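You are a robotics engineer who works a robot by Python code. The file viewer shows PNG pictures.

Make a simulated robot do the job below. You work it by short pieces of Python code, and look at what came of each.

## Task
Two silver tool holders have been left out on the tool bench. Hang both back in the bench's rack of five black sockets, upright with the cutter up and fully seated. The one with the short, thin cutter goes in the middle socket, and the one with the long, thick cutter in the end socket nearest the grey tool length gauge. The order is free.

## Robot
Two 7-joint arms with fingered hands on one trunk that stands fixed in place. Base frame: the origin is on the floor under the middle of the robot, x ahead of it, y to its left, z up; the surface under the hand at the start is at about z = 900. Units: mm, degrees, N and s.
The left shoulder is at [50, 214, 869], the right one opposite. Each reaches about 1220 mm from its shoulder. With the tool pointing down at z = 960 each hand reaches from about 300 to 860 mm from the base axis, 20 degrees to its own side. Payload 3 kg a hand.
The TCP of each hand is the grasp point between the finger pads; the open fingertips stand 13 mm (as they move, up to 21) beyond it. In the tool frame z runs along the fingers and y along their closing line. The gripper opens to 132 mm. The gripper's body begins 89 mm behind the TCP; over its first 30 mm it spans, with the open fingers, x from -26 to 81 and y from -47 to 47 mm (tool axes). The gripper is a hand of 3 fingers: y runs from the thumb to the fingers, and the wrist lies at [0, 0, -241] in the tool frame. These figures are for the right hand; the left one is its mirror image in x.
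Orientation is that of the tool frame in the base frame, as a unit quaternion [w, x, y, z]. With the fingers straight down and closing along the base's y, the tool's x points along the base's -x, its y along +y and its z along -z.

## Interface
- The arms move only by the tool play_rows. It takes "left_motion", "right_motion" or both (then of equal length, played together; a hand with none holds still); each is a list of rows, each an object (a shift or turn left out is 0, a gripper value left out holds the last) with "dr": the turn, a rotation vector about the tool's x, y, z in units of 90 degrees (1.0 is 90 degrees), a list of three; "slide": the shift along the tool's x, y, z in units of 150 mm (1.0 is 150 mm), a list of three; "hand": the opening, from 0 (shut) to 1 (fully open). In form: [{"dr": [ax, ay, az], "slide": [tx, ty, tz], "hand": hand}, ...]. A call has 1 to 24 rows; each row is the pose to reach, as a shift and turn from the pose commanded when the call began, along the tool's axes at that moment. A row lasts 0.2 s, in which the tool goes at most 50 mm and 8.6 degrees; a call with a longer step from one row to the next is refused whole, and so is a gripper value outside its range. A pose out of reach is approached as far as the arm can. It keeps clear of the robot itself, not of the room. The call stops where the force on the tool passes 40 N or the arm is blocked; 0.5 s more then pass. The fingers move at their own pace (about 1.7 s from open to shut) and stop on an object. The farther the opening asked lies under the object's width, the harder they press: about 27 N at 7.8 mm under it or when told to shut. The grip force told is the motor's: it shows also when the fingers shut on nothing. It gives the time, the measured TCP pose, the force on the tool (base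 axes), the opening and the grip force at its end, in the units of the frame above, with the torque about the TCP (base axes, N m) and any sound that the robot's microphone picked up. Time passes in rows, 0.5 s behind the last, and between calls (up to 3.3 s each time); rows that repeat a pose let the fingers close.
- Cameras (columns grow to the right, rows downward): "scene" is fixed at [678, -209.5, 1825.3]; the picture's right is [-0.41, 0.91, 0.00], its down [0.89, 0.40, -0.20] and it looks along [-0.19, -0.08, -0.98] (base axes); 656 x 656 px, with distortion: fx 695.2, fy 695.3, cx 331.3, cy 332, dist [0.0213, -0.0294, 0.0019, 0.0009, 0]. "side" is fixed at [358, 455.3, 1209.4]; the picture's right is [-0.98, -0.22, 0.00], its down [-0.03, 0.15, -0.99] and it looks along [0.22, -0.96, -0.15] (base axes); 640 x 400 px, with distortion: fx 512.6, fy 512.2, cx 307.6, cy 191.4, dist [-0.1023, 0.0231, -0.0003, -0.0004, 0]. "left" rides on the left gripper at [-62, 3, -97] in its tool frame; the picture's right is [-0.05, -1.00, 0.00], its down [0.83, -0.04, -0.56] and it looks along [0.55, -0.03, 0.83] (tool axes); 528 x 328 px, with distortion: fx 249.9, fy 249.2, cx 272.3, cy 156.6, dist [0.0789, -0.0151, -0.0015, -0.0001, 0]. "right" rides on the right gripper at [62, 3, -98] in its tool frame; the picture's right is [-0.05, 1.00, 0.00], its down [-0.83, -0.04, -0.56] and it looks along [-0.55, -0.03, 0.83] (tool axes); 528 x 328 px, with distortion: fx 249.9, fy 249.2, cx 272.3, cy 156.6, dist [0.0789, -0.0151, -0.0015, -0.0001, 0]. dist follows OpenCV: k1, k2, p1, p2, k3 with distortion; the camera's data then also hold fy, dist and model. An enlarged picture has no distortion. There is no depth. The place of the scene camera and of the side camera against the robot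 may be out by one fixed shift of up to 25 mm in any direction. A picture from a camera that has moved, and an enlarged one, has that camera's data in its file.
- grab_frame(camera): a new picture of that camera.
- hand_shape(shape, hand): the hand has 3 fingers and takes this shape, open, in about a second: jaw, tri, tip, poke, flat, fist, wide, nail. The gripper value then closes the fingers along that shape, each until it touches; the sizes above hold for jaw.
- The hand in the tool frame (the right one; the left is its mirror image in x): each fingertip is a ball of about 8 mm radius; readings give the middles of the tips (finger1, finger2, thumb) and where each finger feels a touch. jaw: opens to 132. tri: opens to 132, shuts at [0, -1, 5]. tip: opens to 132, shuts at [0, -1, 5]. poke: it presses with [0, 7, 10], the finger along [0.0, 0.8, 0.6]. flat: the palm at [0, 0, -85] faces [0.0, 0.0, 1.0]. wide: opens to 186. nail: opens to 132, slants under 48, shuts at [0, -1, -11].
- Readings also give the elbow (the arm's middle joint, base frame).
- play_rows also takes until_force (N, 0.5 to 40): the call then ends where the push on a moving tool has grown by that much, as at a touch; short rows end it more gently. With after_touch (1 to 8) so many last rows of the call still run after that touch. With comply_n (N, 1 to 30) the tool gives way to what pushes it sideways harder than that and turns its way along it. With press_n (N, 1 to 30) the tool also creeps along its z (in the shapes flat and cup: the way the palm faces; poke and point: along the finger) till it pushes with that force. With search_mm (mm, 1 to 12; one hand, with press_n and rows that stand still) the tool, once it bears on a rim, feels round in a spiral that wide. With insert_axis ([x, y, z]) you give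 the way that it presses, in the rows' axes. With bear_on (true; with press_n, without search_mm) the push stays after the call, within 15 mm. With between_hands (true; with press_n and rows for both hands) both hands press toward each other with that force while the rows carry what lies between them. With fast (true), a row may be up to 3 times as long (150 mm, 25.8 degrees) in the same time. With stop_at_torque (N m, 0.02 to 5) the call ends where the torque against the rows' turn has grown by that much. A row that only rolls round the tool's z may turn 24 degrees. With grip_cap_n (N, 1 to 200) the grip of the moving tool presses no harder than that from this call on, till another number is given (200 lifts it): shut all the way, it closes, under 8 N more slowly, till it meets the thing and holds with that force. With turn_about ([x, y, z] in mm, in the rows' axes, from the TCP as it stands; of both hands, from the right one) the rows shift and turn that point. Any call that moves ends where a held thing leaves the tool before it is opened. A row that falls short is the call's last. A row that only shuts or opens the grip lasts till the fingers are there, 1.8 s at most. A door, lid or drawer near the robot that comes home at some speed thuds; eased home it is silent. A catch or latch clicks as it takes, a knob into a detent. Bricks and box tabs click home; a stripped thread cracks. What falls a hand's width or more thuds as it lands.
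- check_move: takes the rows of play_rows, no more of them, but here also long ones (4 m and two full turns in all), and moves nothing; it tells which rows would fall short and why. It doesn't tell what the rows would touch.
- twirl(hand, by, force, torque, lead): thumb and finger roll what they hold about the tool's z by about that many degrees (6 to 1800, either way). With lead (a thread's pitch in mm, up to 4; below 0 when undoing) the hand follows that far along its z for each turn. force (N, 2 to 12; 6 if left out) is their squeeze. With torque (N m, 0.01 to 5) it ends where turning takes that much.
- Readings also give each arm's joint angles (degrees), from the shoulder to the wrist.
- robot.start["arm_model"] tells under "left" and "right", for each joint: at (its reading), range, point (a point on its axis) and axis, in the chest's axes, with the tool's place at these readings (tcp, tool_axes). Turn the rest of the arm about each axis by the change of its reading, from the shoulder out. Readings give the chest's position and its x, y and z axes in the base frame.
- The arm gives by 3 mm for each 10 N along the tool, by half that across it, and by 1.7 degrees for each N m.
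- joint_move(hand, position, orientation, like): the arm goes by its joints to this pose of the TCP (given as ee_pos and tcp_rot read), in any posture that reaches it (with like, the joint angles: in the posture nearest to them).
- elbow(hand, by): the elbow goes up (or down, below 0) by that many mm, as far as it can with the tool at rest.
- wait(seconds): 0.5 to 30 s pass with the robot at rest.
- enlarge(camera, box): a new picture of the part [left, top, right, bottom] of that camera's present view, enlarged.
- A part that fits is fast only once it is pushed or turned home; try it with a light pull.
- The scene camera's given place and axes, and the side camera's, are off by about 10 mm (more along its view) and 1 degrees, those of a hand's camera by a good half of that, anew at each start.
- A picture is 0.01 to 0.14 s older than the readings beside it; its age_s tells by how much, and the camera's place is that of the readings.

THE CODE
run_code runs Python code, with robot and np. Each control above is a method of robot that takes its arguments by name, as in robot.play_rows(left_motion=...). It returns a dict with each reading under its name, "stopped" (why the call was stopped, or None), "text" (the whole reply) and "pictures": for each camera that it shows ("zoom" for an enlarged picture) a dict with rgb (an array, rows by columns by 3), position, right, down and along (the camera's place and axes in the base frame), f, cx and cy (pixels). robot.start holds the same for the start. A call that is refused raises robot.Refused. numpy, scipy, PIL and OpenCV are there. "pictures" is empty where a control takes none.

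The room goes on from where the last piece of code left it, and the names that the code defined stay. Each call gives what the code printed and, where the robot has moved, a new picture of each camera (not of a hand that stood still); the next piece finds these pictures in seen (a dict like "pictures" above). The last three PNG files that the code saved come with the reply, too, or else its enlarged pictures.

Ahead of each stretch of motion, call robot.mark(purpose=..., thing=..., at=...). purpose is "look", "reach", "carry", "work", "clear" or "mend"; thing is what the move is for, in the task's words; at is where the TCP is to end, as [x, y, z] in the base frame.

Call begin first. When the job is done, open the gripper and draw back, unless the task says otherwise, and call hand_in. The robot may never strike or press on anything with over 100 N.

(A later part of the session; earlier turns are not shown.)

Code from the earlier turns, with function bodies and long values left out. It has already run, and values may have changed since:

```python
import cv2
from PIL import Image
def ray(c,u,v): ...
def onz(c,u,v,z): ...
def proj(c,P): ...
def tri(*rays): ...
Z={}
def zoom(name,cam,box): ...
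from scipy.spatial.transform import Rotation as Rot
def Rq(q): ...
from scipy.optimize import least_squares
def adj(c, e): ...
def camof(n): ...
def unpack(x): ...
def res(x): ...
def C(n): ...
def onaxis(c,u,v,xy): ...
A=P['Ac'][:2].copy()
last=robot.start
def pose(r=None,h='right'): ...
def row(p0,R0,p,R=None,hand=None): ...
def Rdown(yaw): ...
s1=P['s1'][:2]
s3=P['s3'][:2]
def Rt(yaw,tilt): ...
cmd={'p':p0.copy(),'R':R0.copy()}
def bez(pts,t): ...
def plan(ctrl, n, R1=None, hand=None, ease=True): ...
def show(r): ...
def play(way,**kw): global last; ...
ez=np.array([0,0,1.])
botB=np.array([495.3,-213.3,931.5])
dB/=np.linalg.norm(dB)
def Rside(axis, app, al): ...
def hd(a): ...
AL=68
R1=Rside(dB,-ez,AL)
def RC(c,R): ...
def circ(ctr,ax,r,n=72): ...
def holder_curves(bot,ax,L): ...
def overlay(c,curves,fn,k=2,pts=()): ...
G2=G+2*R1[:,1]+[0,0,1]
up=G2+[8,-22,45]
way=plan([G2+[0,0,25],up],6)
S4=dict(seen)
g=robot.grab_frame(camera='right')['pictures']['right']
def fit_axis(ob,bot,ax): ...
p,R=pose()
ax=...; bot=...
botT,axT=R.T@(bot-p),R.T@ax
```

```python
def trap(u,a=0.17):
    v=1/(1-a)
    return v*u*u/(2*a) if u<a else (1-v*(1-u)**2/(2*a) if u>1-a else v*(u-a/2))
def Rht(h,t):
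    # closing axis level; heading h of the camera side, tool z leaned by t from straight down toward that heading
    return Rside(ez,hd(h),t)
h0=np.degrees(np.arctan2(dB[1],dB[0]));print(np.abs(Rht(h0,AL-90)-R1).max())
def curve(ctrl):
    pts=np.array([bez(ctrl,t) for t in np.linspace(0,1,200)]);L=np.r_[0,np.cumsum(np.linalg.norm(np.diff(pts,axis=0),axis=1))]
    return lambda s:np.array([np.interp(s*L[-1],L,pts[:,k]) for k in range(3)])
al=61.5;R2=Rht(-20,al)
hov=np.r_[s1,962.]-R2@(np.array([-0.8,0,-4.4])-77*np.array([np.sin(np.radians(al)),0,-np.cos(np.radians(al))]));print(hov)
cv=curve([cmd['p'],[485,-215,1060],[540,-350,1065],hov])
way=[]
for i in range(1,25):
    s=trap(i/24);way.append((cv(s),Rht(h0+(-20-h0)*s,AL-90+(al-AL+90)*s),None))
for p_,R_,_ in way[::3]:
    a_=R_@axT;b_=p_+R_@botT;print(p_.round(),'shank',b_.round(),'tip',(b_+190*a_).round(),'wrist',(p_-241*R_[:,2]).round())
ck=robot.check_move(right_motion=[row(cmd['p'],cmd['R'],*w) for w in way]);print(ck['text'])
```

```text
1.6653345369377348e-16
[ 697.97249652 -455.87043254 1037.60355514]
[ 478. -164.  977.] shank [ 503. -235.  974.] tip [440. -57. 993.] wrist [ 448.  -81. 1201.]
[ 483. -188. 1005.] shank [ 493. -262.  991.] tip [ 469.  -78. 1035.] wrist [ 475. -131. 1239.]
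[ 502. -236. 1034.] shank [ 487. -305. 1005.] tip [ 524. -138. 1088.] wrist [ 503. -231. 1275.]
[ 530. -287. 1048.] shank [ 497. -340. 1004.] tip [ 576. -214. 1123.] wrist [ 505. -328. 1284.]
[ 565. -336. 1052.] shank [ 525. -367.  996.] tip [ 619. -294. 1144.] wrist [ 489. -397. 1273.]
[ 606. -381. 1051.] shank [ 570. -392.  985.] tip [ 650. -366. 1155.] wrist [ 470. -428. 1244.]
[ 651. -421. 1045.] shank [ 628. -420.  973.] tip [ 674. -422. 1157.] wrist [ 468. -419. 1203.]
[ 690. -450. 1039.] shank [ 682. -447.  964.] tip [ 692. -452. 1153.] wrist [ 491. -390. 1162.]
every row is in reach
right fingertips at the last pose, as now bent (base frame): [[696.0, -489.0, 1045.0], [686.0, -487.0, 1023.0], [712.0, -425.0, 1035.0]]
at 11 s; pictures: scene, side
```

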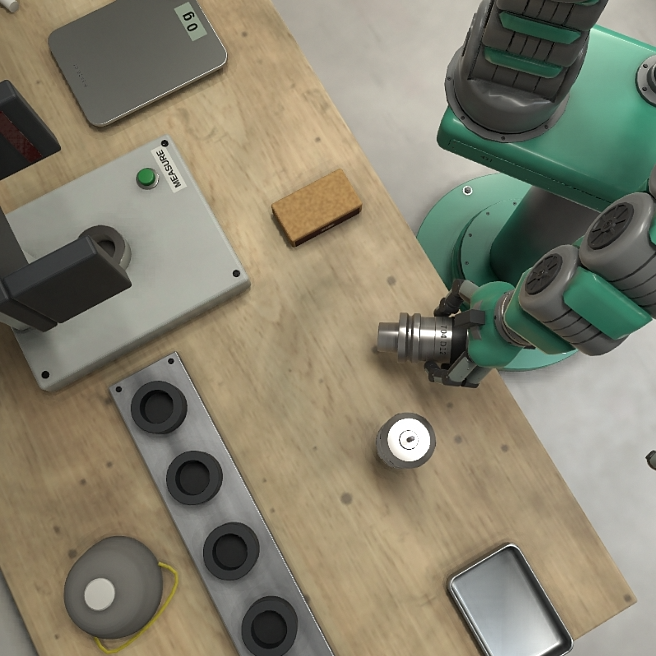

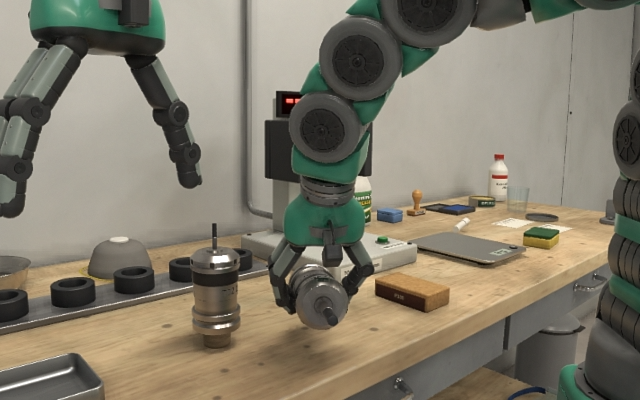

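```python
r=play(way)
```

```text
time: 16.1
left_ee_pos: [569.8, 124.5, 1150.4]
left_tcp_rot: [0.0, 0.201, 0.98, 0.001]
left_ft_force: [-0.2, 0.1, -0.1]
left_torque: [-0.01, -0.01, 0.03]
left_width: 132.0
left_grasp_force: 0.1
left_shape: jaw
left_fingertips: [[-12.3, 73.3, 5.3], [11.4, 74.0, 5.2], [-0.5, -74.8, 3.8]]
left_joint angles: [-16.7, 6.9, 4.2, 14.5, -7.9, 33.8, 79.1]
left_elbow: [324.6, 179.7, 1457.5]
right_ee_pos: [695.3, -460.3, 1042.8]
right_tcp_rot: [0.094, 0.842, -0.152, 0.509]
right_ft_force: [-2.6, -3.8, 8.8]
right_torque: [-0.25, -0.31, 0.02]
right_width: 22.7
right_grasp_force: 27.0
right_shape: jaw
right_fingertips: [[12.2, 0.1, -1.7], [-12.1, 22.3, 4.8], [-0.4, -10.9, -0.8]]
right_touch: [[4.6, 22.1, -24.0], [-15.7, 19.4, 2.8], [-4.1, -18.2, -18.8]]
right_joint angles: [11.1, 3.7, 29.9, 31.6, 30.3, -13.1, 8.9]
right_elbow: [246.7, -436.6, 1293.7]
right joints allow a turn about the tool's z of: [170.0, -350.0]
chest position: [-0.1, 0.2, 954.2]
chest axes: [[1.0, -0.0001, 0.0001], [0.0001, 1.0, 0.0], [-0.0001, 0.0, 1.0]]
at 16 s; pictures: scene, right, side
```

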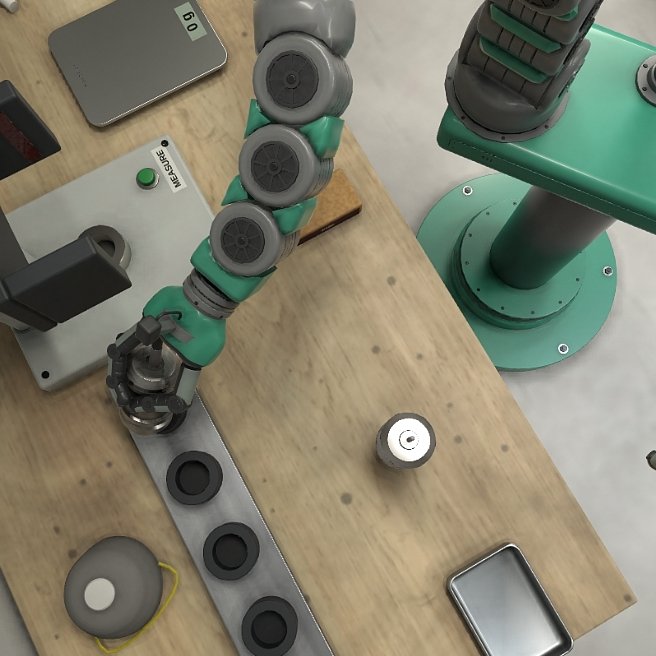

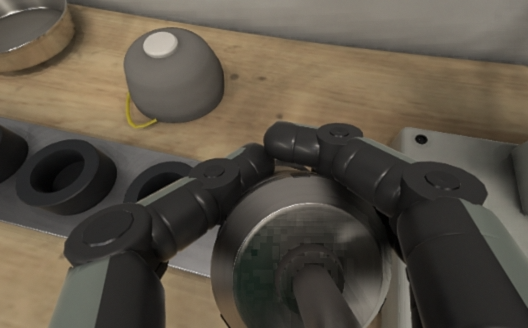

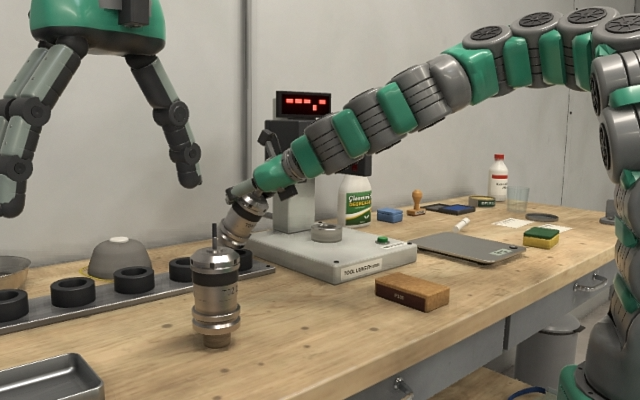

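```python
S5=dict(seen);r5=last
zoom('c5','scene',[90,290,240,450]);zoom('s5','side',[195,150,325,280]);
g=robot.grab_frame(camera='right')['pictures']['right'];Z['r5']=g
Image.fromarray(g['rgb']).resize((1056,656),Image.LANCZOS).save('a.png');Image.fromarray(Z['c5']['rgb']).resize((1100,1100),Image.LANCZOS).save('b.png');Image.fromarray(Z['s5']['rgb']).resize((1280,794),Image.LANCZOS).save('c.png')
```

```text
c5 {'position': array([ 678. , -209.5, 1825.3]), 'right': array([-0.4093,  0.9124,  0.    ]), 'down': array([ 0.8934,  0.4008, -0.203 ]), 'along': array([-0.1852, -0.0831, -0.9792]), 'f': 2851.6, 'cx': 1009.3, 'cy': 172.7, 'age_s': 0.044, 'rgb': (656, 656, 3)}
s5 {'position': array([ 358. ,  455.3, 1209.4]), 'right': array([-0.9757, -0.2193,  0.    ]), 'down': array([-0.033 ,  0.1467, -0.9886]), 'along': array([ 0.2168, -0.9646, -0.1504]), 'f': 1552.8, 'cx': 465.4, 'cy': 126.0, 'age_s': 0.05, 'rgb': (397, 640, 3)}
at 16 s; pictures: a.png, b.png, c.png
```

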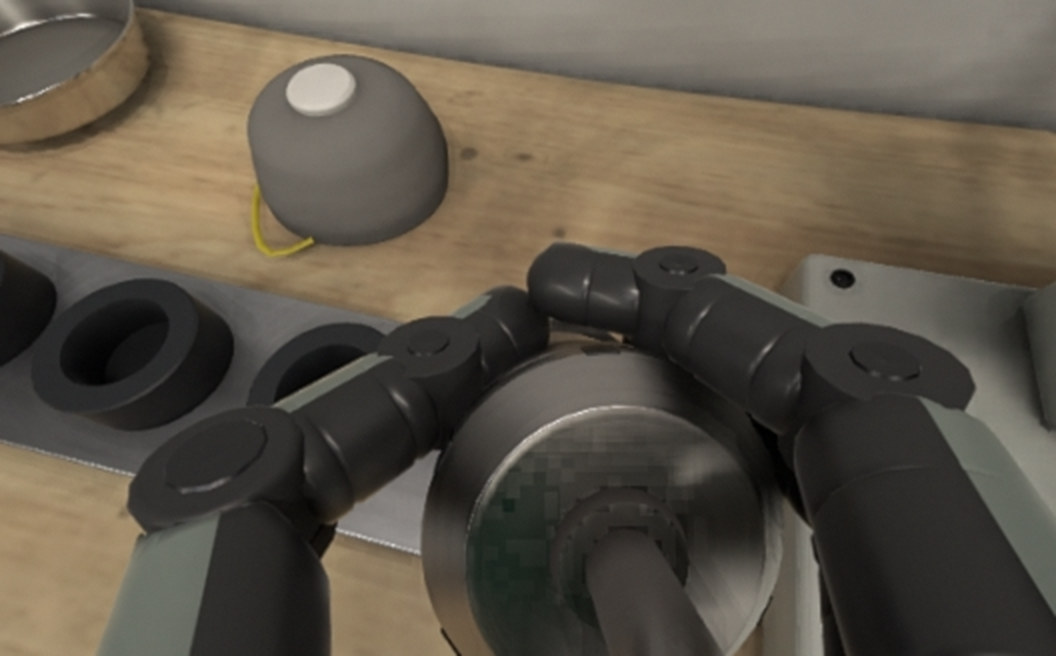

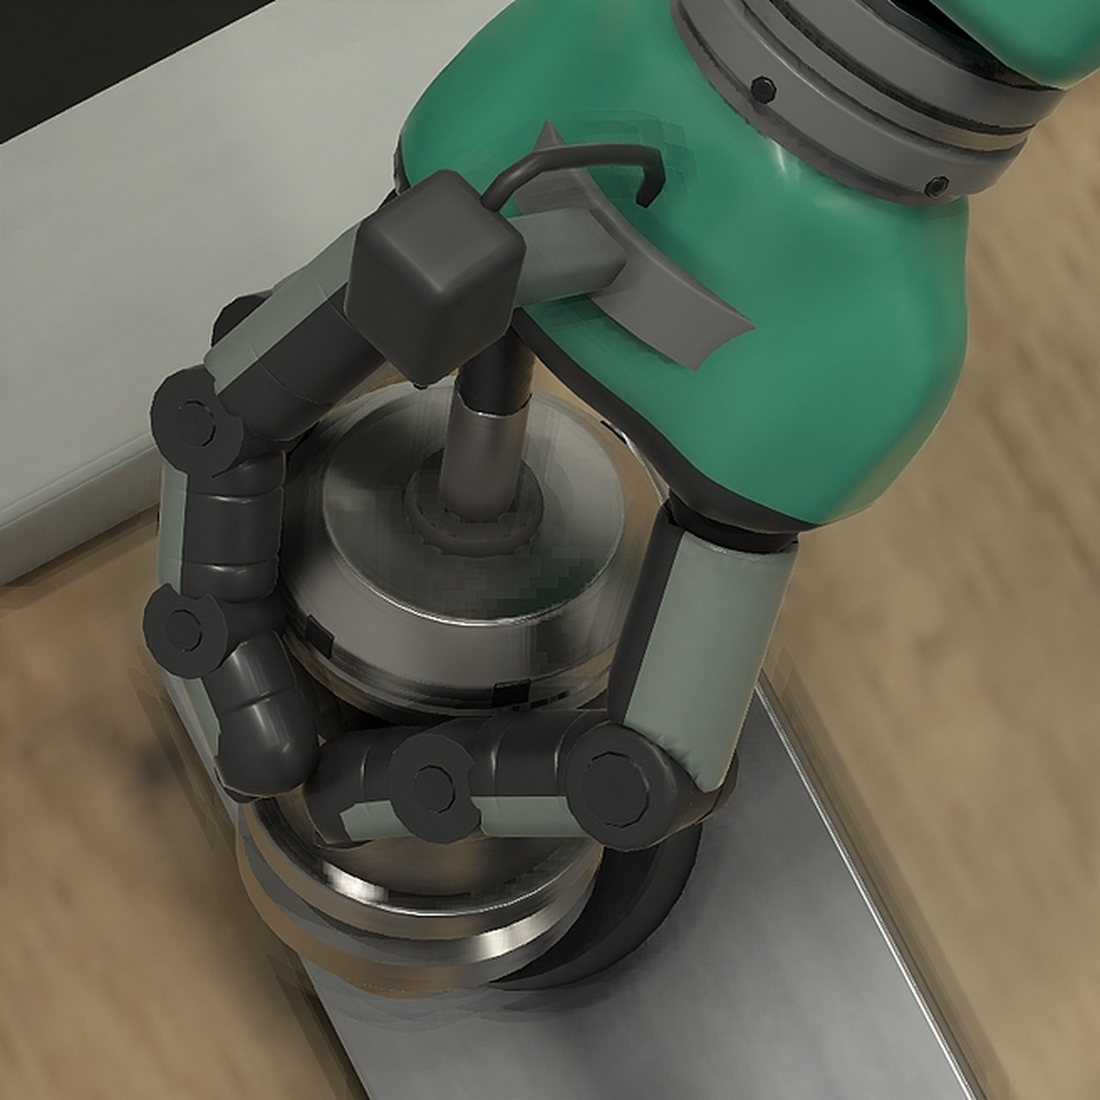

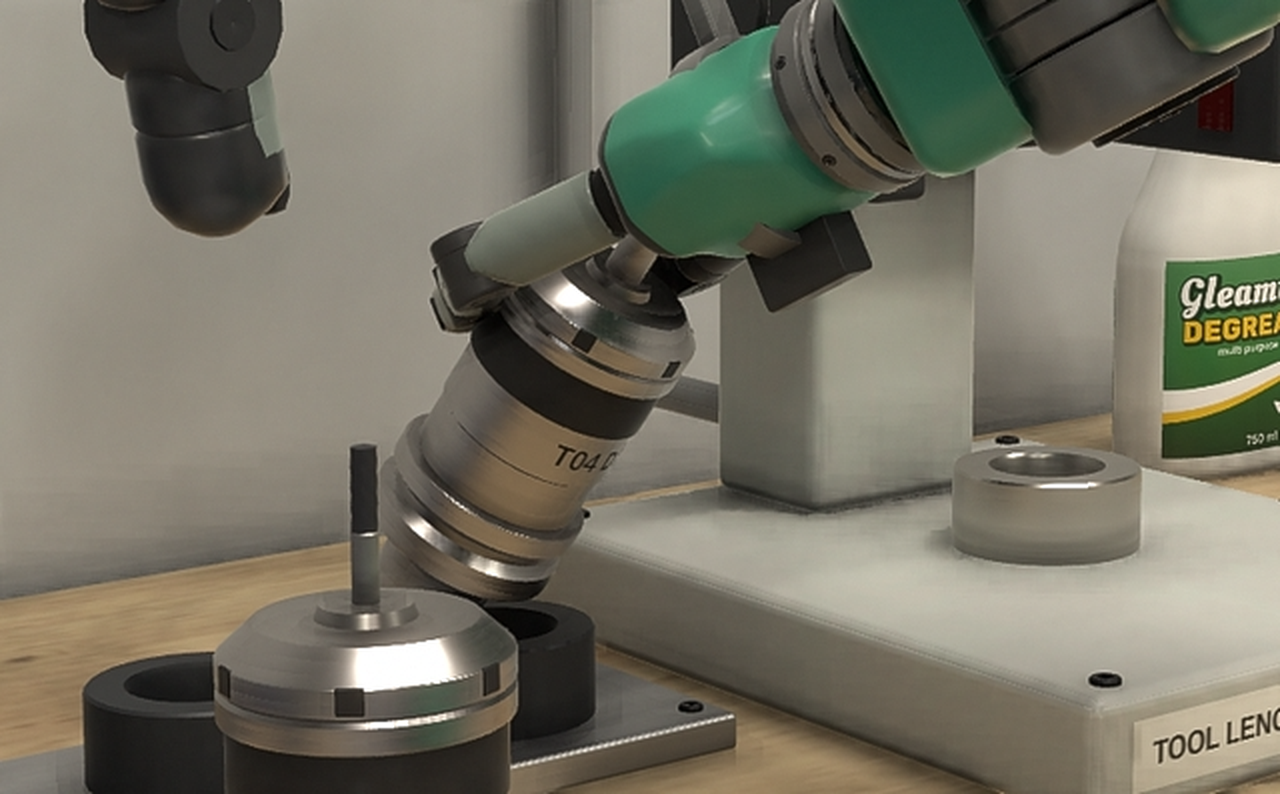

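```python
def cdist(c,ctr,ax,r,uv):
    pts=np.array(circ(ctr,ax,r,181));q=pts-c['position']
    X=np.c_[q@c['right'],q@c['down'],q@c['along']]
    K=np.array([[c['f'],0,c['cx']],[0,c.get('fy',c['f']),c['cy']],[0,0,1]])
    dist=np.array(c['dist'],float) if c.get('dist') is not None else np.zeros(5)
    U=cv2.projectPoints(X,np.zeros(3),np.zeros(3),K,dist)[0][:,0]
    a_,b_=U[:-1],U[1:];t=np.clip(((uv-a_)*(b_-a_)).sum(1)/((b_-a_)**2).sum(1),0,1)
    D=np.linalg.norm(a_+t[:,None]*(b_-a_)-uv,axis=1);i=D.argmin()
    e=b_[i]-a_[i];w=uv-a_[i];return D[i]*np.sign(e[0]*w[1]-e[1]*w[0])
def fit2(pts,cir,bot,ax):
    def f(x):
        a=x[3:]/np.linalg.norm(x[3:])
        r=[(proj(c,x[:3]+h*a)-[u,v])/s for c,h,u,v,s in pts]
        r+=[[cdist(c,x[:3]+h*a,a,rr,np.array([u,v],float))/s] for c,h,rr,u,v,s in cir]
        return np.concatenate(r+[[(np.linalg.norm(x[3:])-1)*100]])
    so=least_squares(f,np.r_[bot,ax],x_scale=[1,1,1,.01,.01,.01]);print('res',so.fun.round(1))
    return so.x[:3],so.x[3:]/np.linalg.norm(so.x[3:])
# heights of edges on the standing holder (front points in the side view)
c=C('sA');pA=np.r_[A,0.];toC=np.r_[(c['position'][:2]-A)/np.linalg.norm(c['position'][:2]-A),0]
for nm,rr,v in [('collet',10.7,100),('top face',23.8,114),('nut top',31.5,134),('nut bot',31.5,154),('band top',29.7,164),('band bot',29.7,201),('line',29,241),('fl top',31.5,285),('fl3',31.5,299),('fl2',31.5,320),('fl bot',31.5,337),('bot',18,376)]:
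    q=(pA+rr*toC)[:2];print(nm,onaxis(c,323,v,q))
k=1100/656;cc=C('c5');ss=C('s5')
cir=[(cc,126,23.8,u/k,v/k,1) for u,v in[(323,495),(490,624),(625,520),(380,593),(590,584),(380,402)]]
cir+=[(cc,25,31.5,u/k,v/k,1.5) for u,v in[(400,998),(270,925)]]
cir+=[(cc,50,31.5,u/k,v/k,1.5) for u,v in[(440,916),(570,870)]]
cir+=[(ss,88,29.7,u/2,v/2,1) for u,v in[(472,345),(545,415),(625,439)]]
cir+=[(ss,25,31.5,u/2,v/2,1) for u,v in[(440,587),(500,602)]]
bot5,ax5=fit2([(cc,129,474/k,497/k,1.5),(ss,129,618/2,272/2,2)],cir,np.array([725,-470,950.]),np.array([-.45,.1,.88]))
p,R=pose();print(bot5,ax5,np.degrees(np.arccos(ax5[2])),'tip',bot5+190*ax5);print('tool',R.T@(bot5-p),R.T@ax5,R.T@(bot5+190*ax5-p),R.T@(bot5+110*ax5-p))
sock=lambda s:[circ(np.r_[s,940],ez,21.2),circ(np.r_[s,940],ez,32.2)]
T=[p+R@np.array(t) for t in last['right_touch']]
overlay(cc,holder_curves(bot5,ax5,190)+sock(s1),'a.png',1.6,T);overlay(ss,holder_curves(bot5,ax5,190)+sock(s1),'b.png',2,T);overlay(RC(Z['r5'],R),holder_curves(bot5,ax5,190)+sock(s3),'c.png',2,T)
```

```text
collet (np.float64(1029.6), 0.3)
top face (np.float64(1026.6), 0.2)
nut top (np.float64(1019.7), 0.1)
nut bot (np.float64(1010.6), 0.0)
band top (np.float64(1005.5), 0.1)
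band bot (np.float64(988.5), 0.3)
line (np.float64(969.7), 0.6)
fl top (np.float64(950.2), 0.8)
fl3 (np.float64(943.6), 0.9)
fl2 (np.float64(933.7), 1.1)
fl bot (np.float64(925.7), 1.2)
bot (np.float64(900.8), 1.5)
res [ 0.8 -2.2  0.9  0.3 -0.6  0.9  1.  -0.5  0.1  3.   1.9 -0.5 -0.7 -0.5
 -0.8 -1.4  0.1  2.5 -0.2 -0. ]
[ 718.65767947 -456.32984627  946.91578399] [-0.54210783  0.06059515  0.83812131] 33.05773678962792 tip [ 615.6571925  -444.81676686 1106.15883309]
tool [-75.39021408 -12.27197421  62.61661488] [ 0.49649606  0.13689998 -0.85717563] [  18.94403785   13.73902126 -100.24675431] [-20.77564717   2.78702317 -31.67270413]
at 16 s; pictures: a.png, b.png, c.png
```

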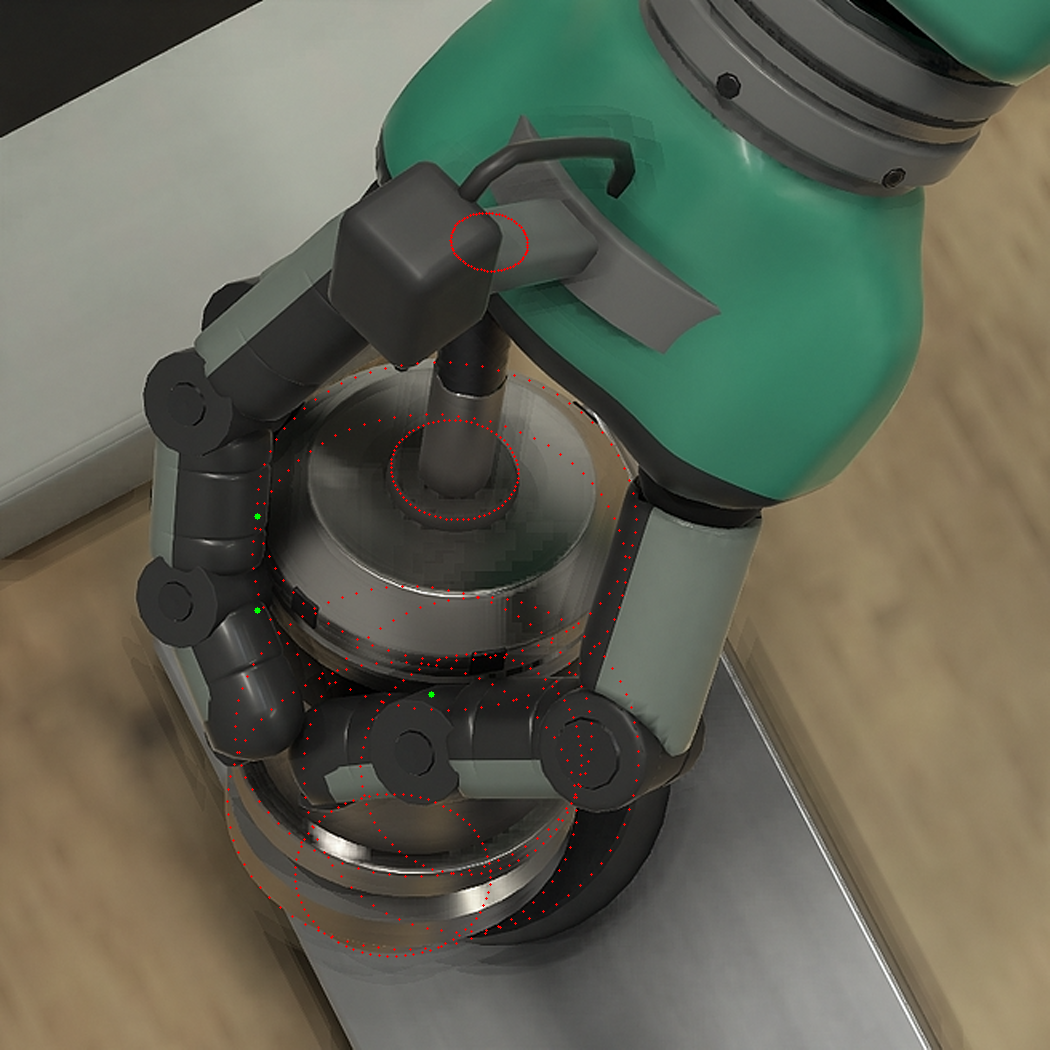

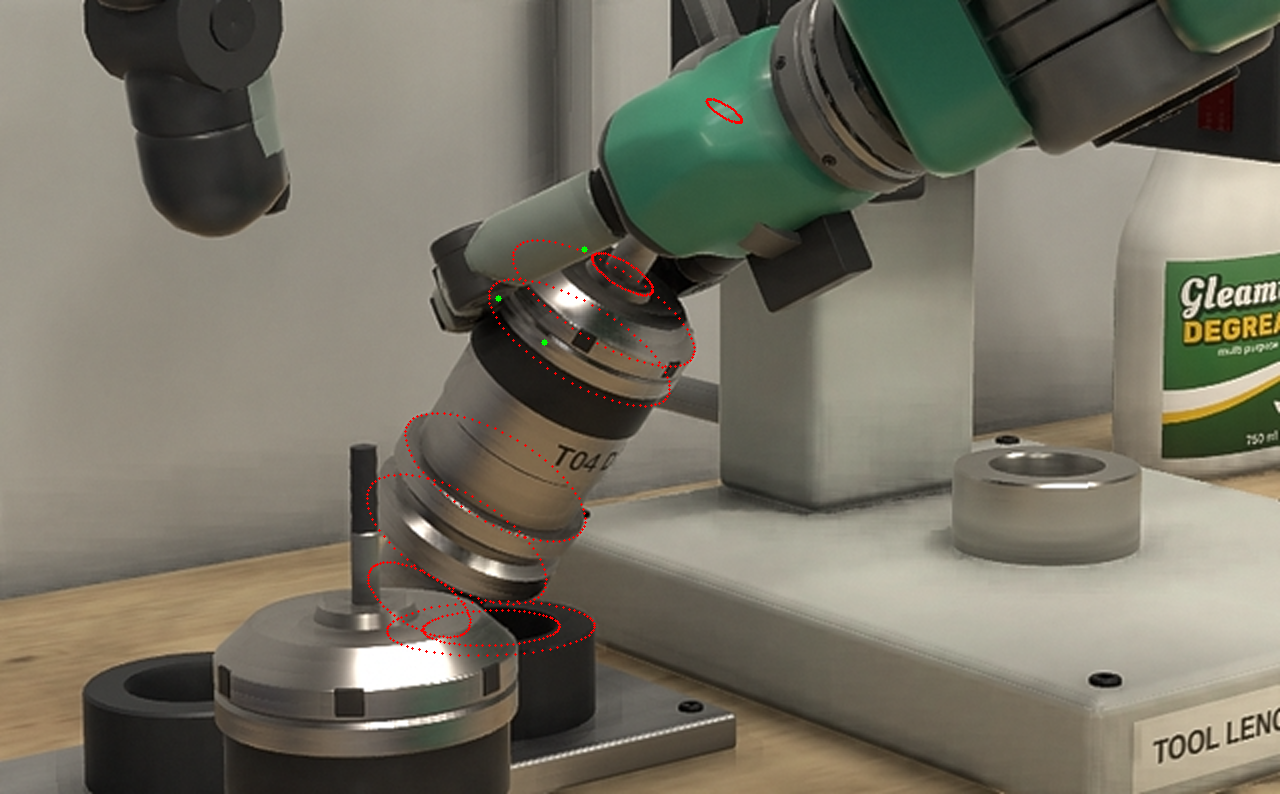

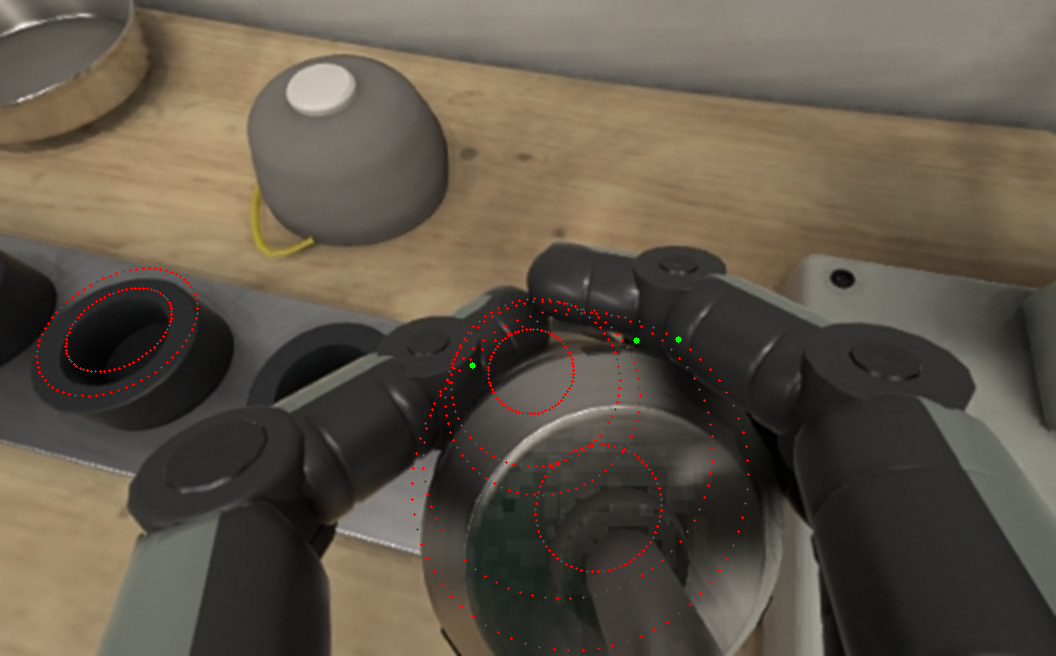

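```python
pm,Rm=pose();botT,axT=Rm.T@(bot5-pm),Rm.T@ax5
off0=cmd['p']-pm;rot0=Rot.from_matrix(cmd['R']@Rm.T).as_rotvec();print(off0,np.degrees(rot0))
kax=np.cross(ax5,ez);th0=np.degrees(np.arcsin(np.linalg.norm(kax)));kax/=np.linalg.norm(kax)
c0=np.linalg.norm(bot5[:2]-s1);uu=(bot5[:2]-s1)/c0
def rigid(c,z,th,w):
    R=Rot.from_rotvec(kax*np.radians(th0-th)).as_matrix()@Rm
    p=np.r_[s1+c*uu,z]-R@botT
    return p+w*off0,Rot.from_rotvec(w*rot0).as_matrix()@R,None
full=[rigid(13,940.8,22,.4),rigid(6,938,15,.3),rigid(3,934,9,.2),rigid(0,925,3,0),rigid(0,915,0,0)]
print([w[0].round() for w in full])
pe,Re,_=full[-1]
print(robot.check_move(right_motion=[row(cmd['p'],cmd['R'],*w) for w in full+[(pe-100*Re[:,2],Re,None)]])['text'])
way=[]
for i in range(1,8):
    u=i/7;s=3*u*u-2*u**3
    way.append(rigid(c0+(13-c0)*s,bot5[2]+(940.8-bot5[2])*s,th0+(22-th0)*s,1-.6*min(1,2*s)))
robot.mark(purpose='mend',thing='slipped tool holder with the long, thick cutter',at=[float(x) for x in pe])
r=play(way)
zoom('c6','scene',[90,290,240,450]);zoom('s6','side',[185,150,315,280]);
Image.fromarray(Z['c6']['rgb']).resize((1100,1100),Image.LANCZOS).save('b.png');Image.fromarray(Z['s6']['rgb']).resize((1280,794),Image.LANCZOS).save('c.png')
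```

```text
[ 2.67249652  4.42956746 -5.19644486] [0.4840763  0.72092519 0.58782729]
[array([ 703., -460., 1037.]), array([ 708., -461., 1035.]), array([ 715., -462., 1030.]), array([ 721., -464., 1019.]), array([ 726., -465., 1008.])]
every row is in reach
right fingertips at the last pose, as now bent (base frame): [[691.0, -441.0, 1100.0], [667.0, -457.0, 1085.0], [685.0, -427.0, 1092.0]]
time: 18.0
left_ee_pos: [570.2, 124.0, 1150.2]
left_tcp_rot: [0.0, 0.201, 0.98, 0.001]
left_ft_force: [-0.4, 0.1, -0.8]
left_torque: [0.01, 0.0, -0.01]
left_width: 132.0
left_grasp_force: 0.1
left_shape: jaw
left_fingertips: [[-12.3, 73.3, 5.3], [11.4, 74.0, 5.2], [-0.5, -74.8, 3.8]]
left_joint angles: [-16.7, 6.9, 4.1, 14.5, -7.9, 33.8, 79.1]
left_elbow: [324.6, 179.7, 1457.5]
right_ee_pos: [707.4, -464.5, 1039.3]
right_tcp_rot: [0.103, 0.88, -0.154, 0.436]
right_ft_force: [4.9, -8.0, -11.2]
right_torque: [-0.94, -0.91, 0.1]
right_width: 7.9
right_grasp_force: 26.8
right_shape: jaw
right_fingertips: [[11.4, 1.2, 1.0], [-12.3, 8.8, 1.5], [0.3, -1.7, -1.2]]
right_touch: [-, [-13.1, 32.0, -29.2], [-5.7, -11.6, -21.8]]
right_joint angles: [11.6, 5.2, 13.5, 28.7, 63.2, -6.8, 5.5]
right_elbow: [298.4, -370.2, 1362.5]
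right joints allow a turn about the tool's z of: [200.0, -360.0]
chest position: [0.1, 0.1, 954.2]
chest axes: [[1.0, -0.0002, -0.0002], [0.0002, 1.0, 0.0002], [0.0002, -0.0002, 1.0]]
c6 {'position': array([ 678. , -209.5, 1825.3]), 'right': array([-0.4093,  0.9124,  0.    ]), 'down': array([ 0.8934,  0.4008, -0.203 ]), 'along': array([-0.1852, -0.0831, -0.9792]), 'f': 2851.6, 'cx': 1009.3, 'cy': 172.7, 'age_s': 0.047, 'rgb': (656, 656, 3)}
s6 {'position': array([ 358. ,  455.3, 1209.4]), 'right': array([-0.9757, -0.2193,  0.    ]), 'down': array([-0.033 ,  0.1467, -0.9886]), 'along': array([ 0.2168, -0.9646, -0.1504]), 'f': 1550.6, 'cx': 495.7, 'cy': 126.1, 'age_s': 0.053, 'rgb': (397, 640, 3)}
at 18 s; pictures: scene, right, side, b.png, c.png
```

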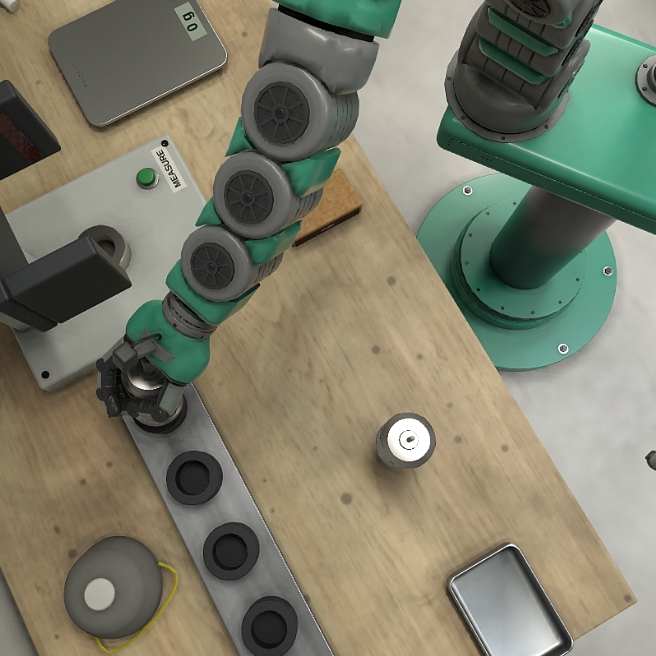

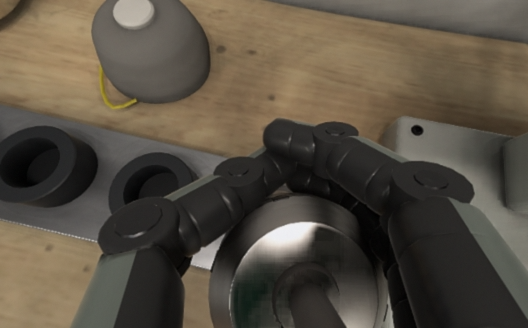

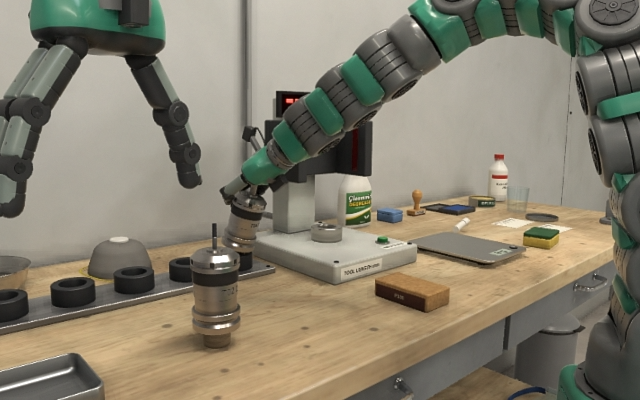

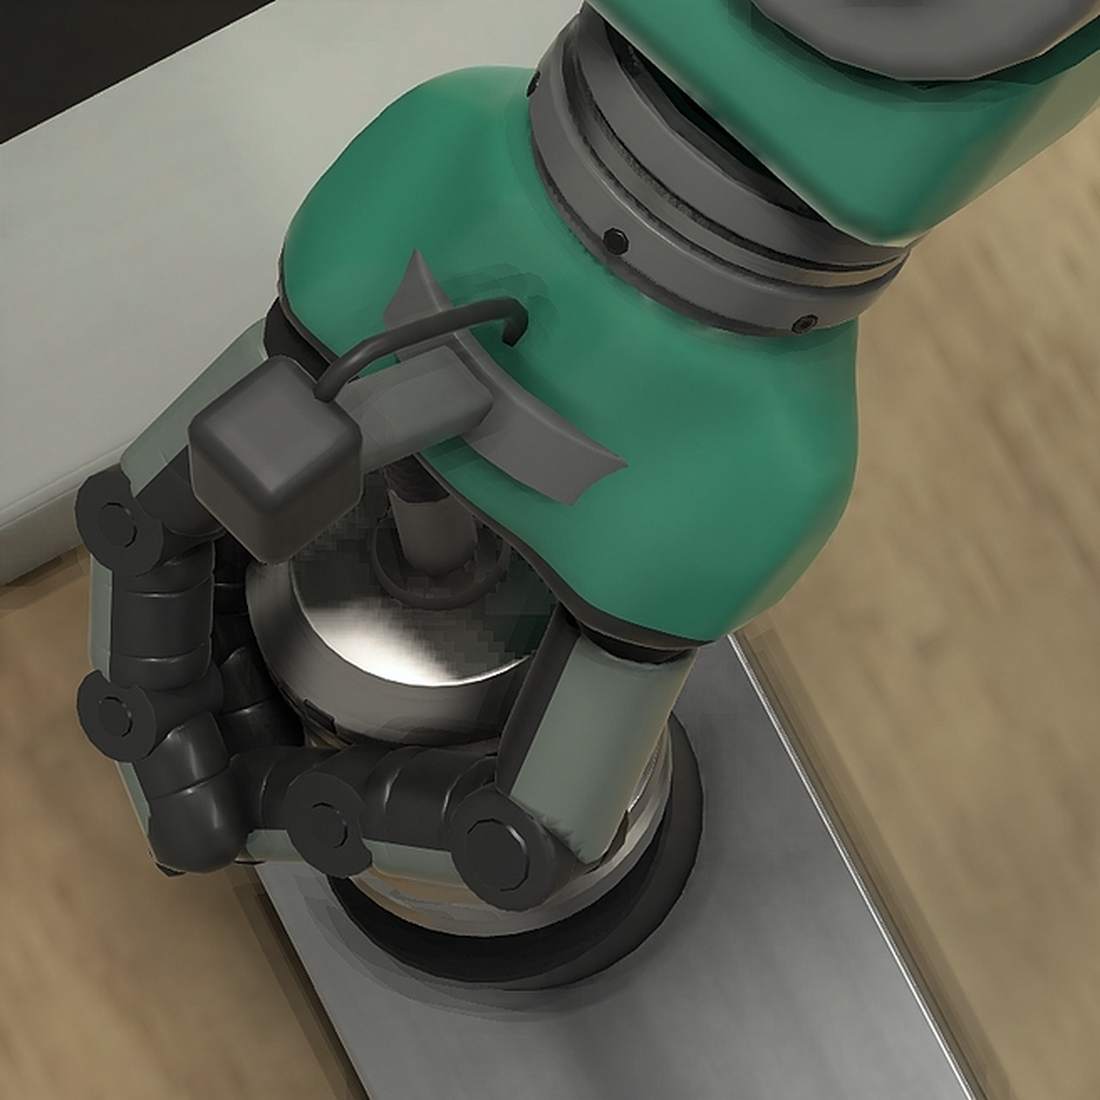

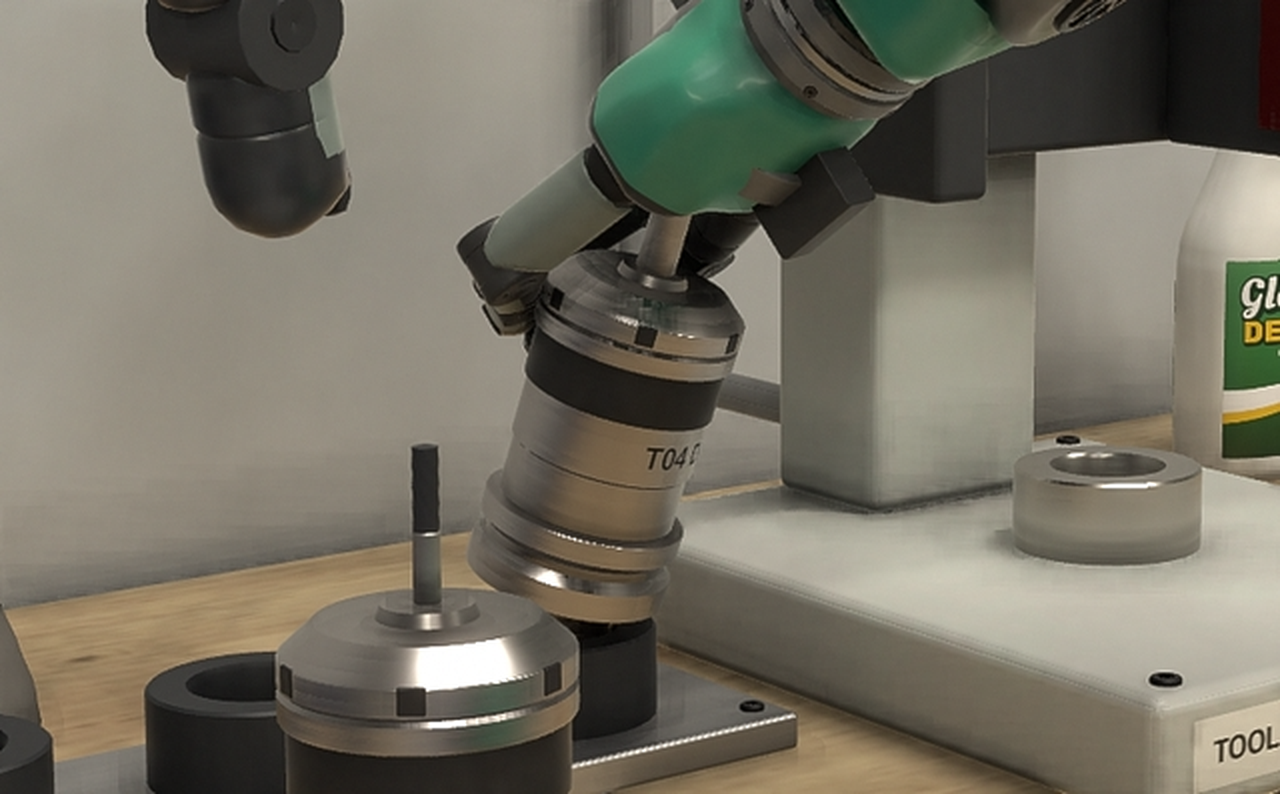

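```python
cc=C('c6');ss=C('s6');S6=dict(seen)
cir=[(cc,126.5,23.8,u/k,v/k,1) for u,v in[(289,570),(320,640),(380,677),(450,686),(520,660)]]
cir+=[(cc,25,31.5,u/k,v/k,1.5) for u,v in[(400,917),(470,937),(640,858)]]
cir+=[(ss,88.5,29.7,u/2,v/2,1) for u,v in[(530,385),(610,423),(690,431)]]
cir+=[(ss,25.5,31.5,u/2,v/2,1) for u,v in[(490,584),(580,621),(640,619)]]
cir+=[(ss,119.5,31.5,u/2,v/2,1) for u,v in[(648,327),(736,337)]]
bot6,ax6=fit2([(cc,129.5,440/k,553/k,2),(ss,129.5,654/2,270/2,2)],cir,np.array([695,-455,935.]),np.array([-.3,.05,.95]))
p,R=pose();print(bot6,ax6,np.degrees(np.arccos(ax6[2])),'tip',bot6+190*ax6);print('tool',R.T@(bot6-p),R.T@ax6,R.T@(bot6+190*ax6-p),R.T@(bot6+110*ax6-p));print('cmd',cmd['p'],np.degrees(Rot.from_matrix(cmd['R']@R.T).as_rotvec()))
overlay(cc,holder_curves(bot6,ax6,190)+sock(s1),'a.png',1.6);overlay(ss,holder_curves(bot6,ax6,190)+sock(s1),'b.png',2)
```

```text
res [-0.4 -3.3 -0.2 -0.3 -0.1  0.1 -0.8  0.2 -1.  -0.4  0.2 -0.1  0.9  0.8
  0.2 -1.2  0.5 -1.  -1.3  0.8  0. ]
[ 696.20952855 -453.00075948  931.83793556] [-0.29057641  0.02327239  0.95656874] 16.948191461458077 tip [ 641.00001103 -448.57900523 1113.58599543]
tool [-94.45848493 -11.72178861  52.39989287] [ 0.59488625  0.12831129 -0.79350271] [ 18.56990343  12.65735731 -98.36562265] [-29.02099693   2.39245377 -34.88540559]
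cmd [ 703.34939462 -459.71002649 1037.19313417] [0.57010599 1.85638991 1.06420892]
at 18 s; pictures: a.png, b.png
```

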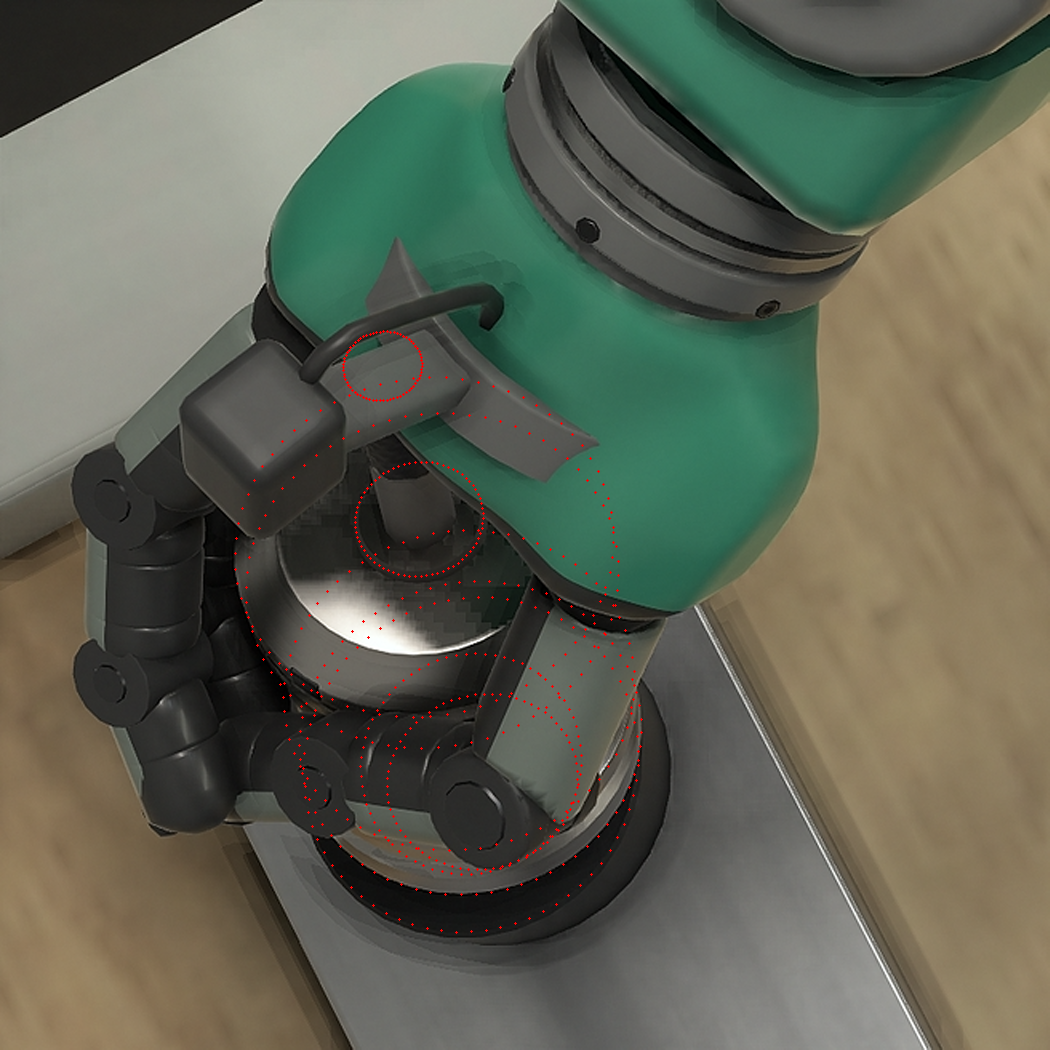

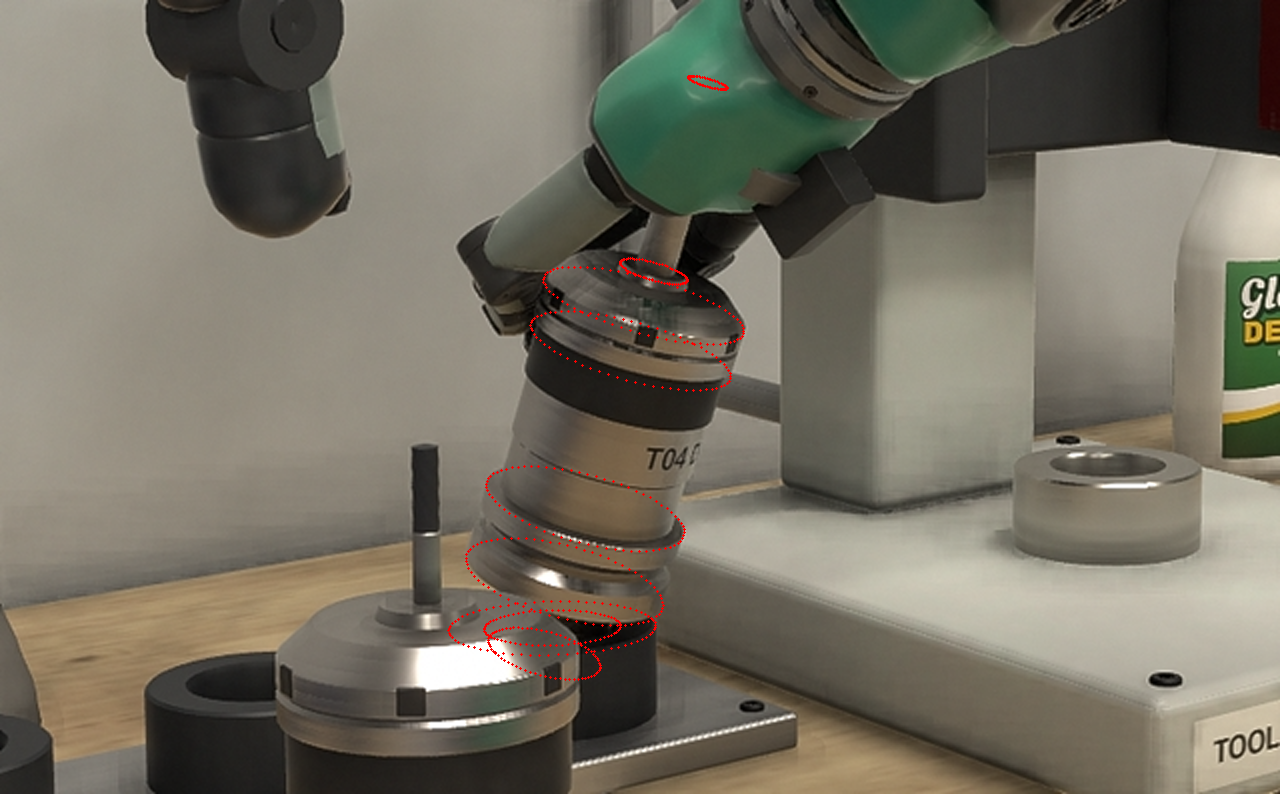

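```python
pm,Rm=pose();botT,axT=Rm.T@(bot6-pm),Rm.T@ax6
off0=cmd['p']-pm;rot0=Rot.from_matrix(cmd['R']@Rm.T).as_rotvec()
kax=np.cross(ax6,ez);th0=np.degrees(np.arcsin(np.linalg.norm(kax)));kax/=np.linalg.norm(kax)
c0=np.linalg.norm(bot6[:2]-s1);uu=(bot6[:2]-s1)/c0
way=[];n=10
sm=lambda u:(lambda v:3*v*v-2*v**3)(min(1,max(0,u)))
for i in range(1,n+1):
    a_=sm(i/8);b_=sm((i-2)/8)
    way.append(rigid(c0*(1-a_),bot6[2]+(915.5-bot6[2])*b_,th0*(1-a_),1-.6*a_))
print([w[0].round() for w in way])
r=play(way)
zoom('c7','scene',[70,290,220,450]);zoom('s7','side',[185,150,315,280]);
Image.fromarray(Z['c7']['rgb']).resize((1100,1100),Image.LANCZOS).save('b.png');Image.fromarray(Z['s7']['rgb']).resize((1280,794),Image.LANCZOS).save('c.png')
```

```text
[array([ 705., -460., 1037.]), array([ 708., -461., 1037.]), array([ 713., -462., 1035.]), array([ 719., -463., 1032.]), array([ 725., -464., 1028.]), array([ 730., -465., 1024.]), array([ 733., -466., 1020.]), array([ 734., -466., 1016.]), array([ 734., -466., 1015.]), array([ 734., -466., 1014.])]
time: 20.1
left_ee_pos: [570.0, 124.3, 1150.3]
left_tcp_rot: [0.0, 0.201, 0.98, 0.001]
left_ft_force: [0.8, -0.3, -1.2]
left_torque: [-0.02, 0.03, -0.02]
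left_width: 132.0
left_grasp_force: 0.0
left_shape: jaw
left_fingertips: [[-12.3, 73.3, 5.3], [11.4, 74.0, 5.2], [-0.5, -74.8, 3.8]]
left_joint angles: [-16.7, 6.9, 4.1, 14.5, -7.9, 33.8, 79.1]
left_elbow: [324.6, 179.7, 1457.5]
right_ee_pos: [734.1, -470.2, 1019.1]
right_tcp_rot: [0.119, 0.938, -0.135, 0.297]
right_ft_force: [8.4, -4.8, 9.0]
right_torque: [-0.45, -0.12, 0.06]
right_width: 3.6
right_grasp_force: 27.3
right_shape: jaw
right_fingertips: [[12.5, -0.4, 0.3], [-12.3, 7.8, 3.9], [-0.1, -1.0, -1.2]]
right_touch: [-, [-11.5, 28.5, -25.6], [-6.3, -13.6, -23.1]]
right_joint angles: [-7.7, 7.2, 23.2, 20.6, 108.0, -14.7, -56.8]
right_elbow: [351.5, -378.1, 1337.6]
right joints allow a turn about the tool's z of: [250.0, -110.0]
chest position: [-0.0, 0.2, 954.2]
chest axes: [[1.0, 0.0002, 0.0], [-0.0002, 1.0, 0.0], [0.0, 0.0, 1.0]]
c7 {'position': array([ 678. , -209.5, 1825.3]), 'right': array([-0.4093,  0.9124,  0.    ]), 'down': array([ 0.8934,  0.4008, -0.203 ]), 'along': array([-0.1852, -0.0831, -0.9792]), 'f': 2851.6, 'cx': 1091.2, 'cy': 172.7, 'age_s': 0.033, 'rgb': (656, 656, 3)}
s7 {'position': array([ 358. ,  455.3, 1209.4]), 'right': array([-0.9757, -0.2193,  0.    ]), 'down': array([-0.033 ,  0.1467, -0.9886]), 'along': array([ 0.2168, -0.9646, -0.1504]), 'f': 1550.6, 'cx': 495.7, 'cy': 126.1, 'age_s': 0.039, 'rgb': (397, 640, 3)}
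at 20 s; pictures: scene, right, side, b.png, c.png
```

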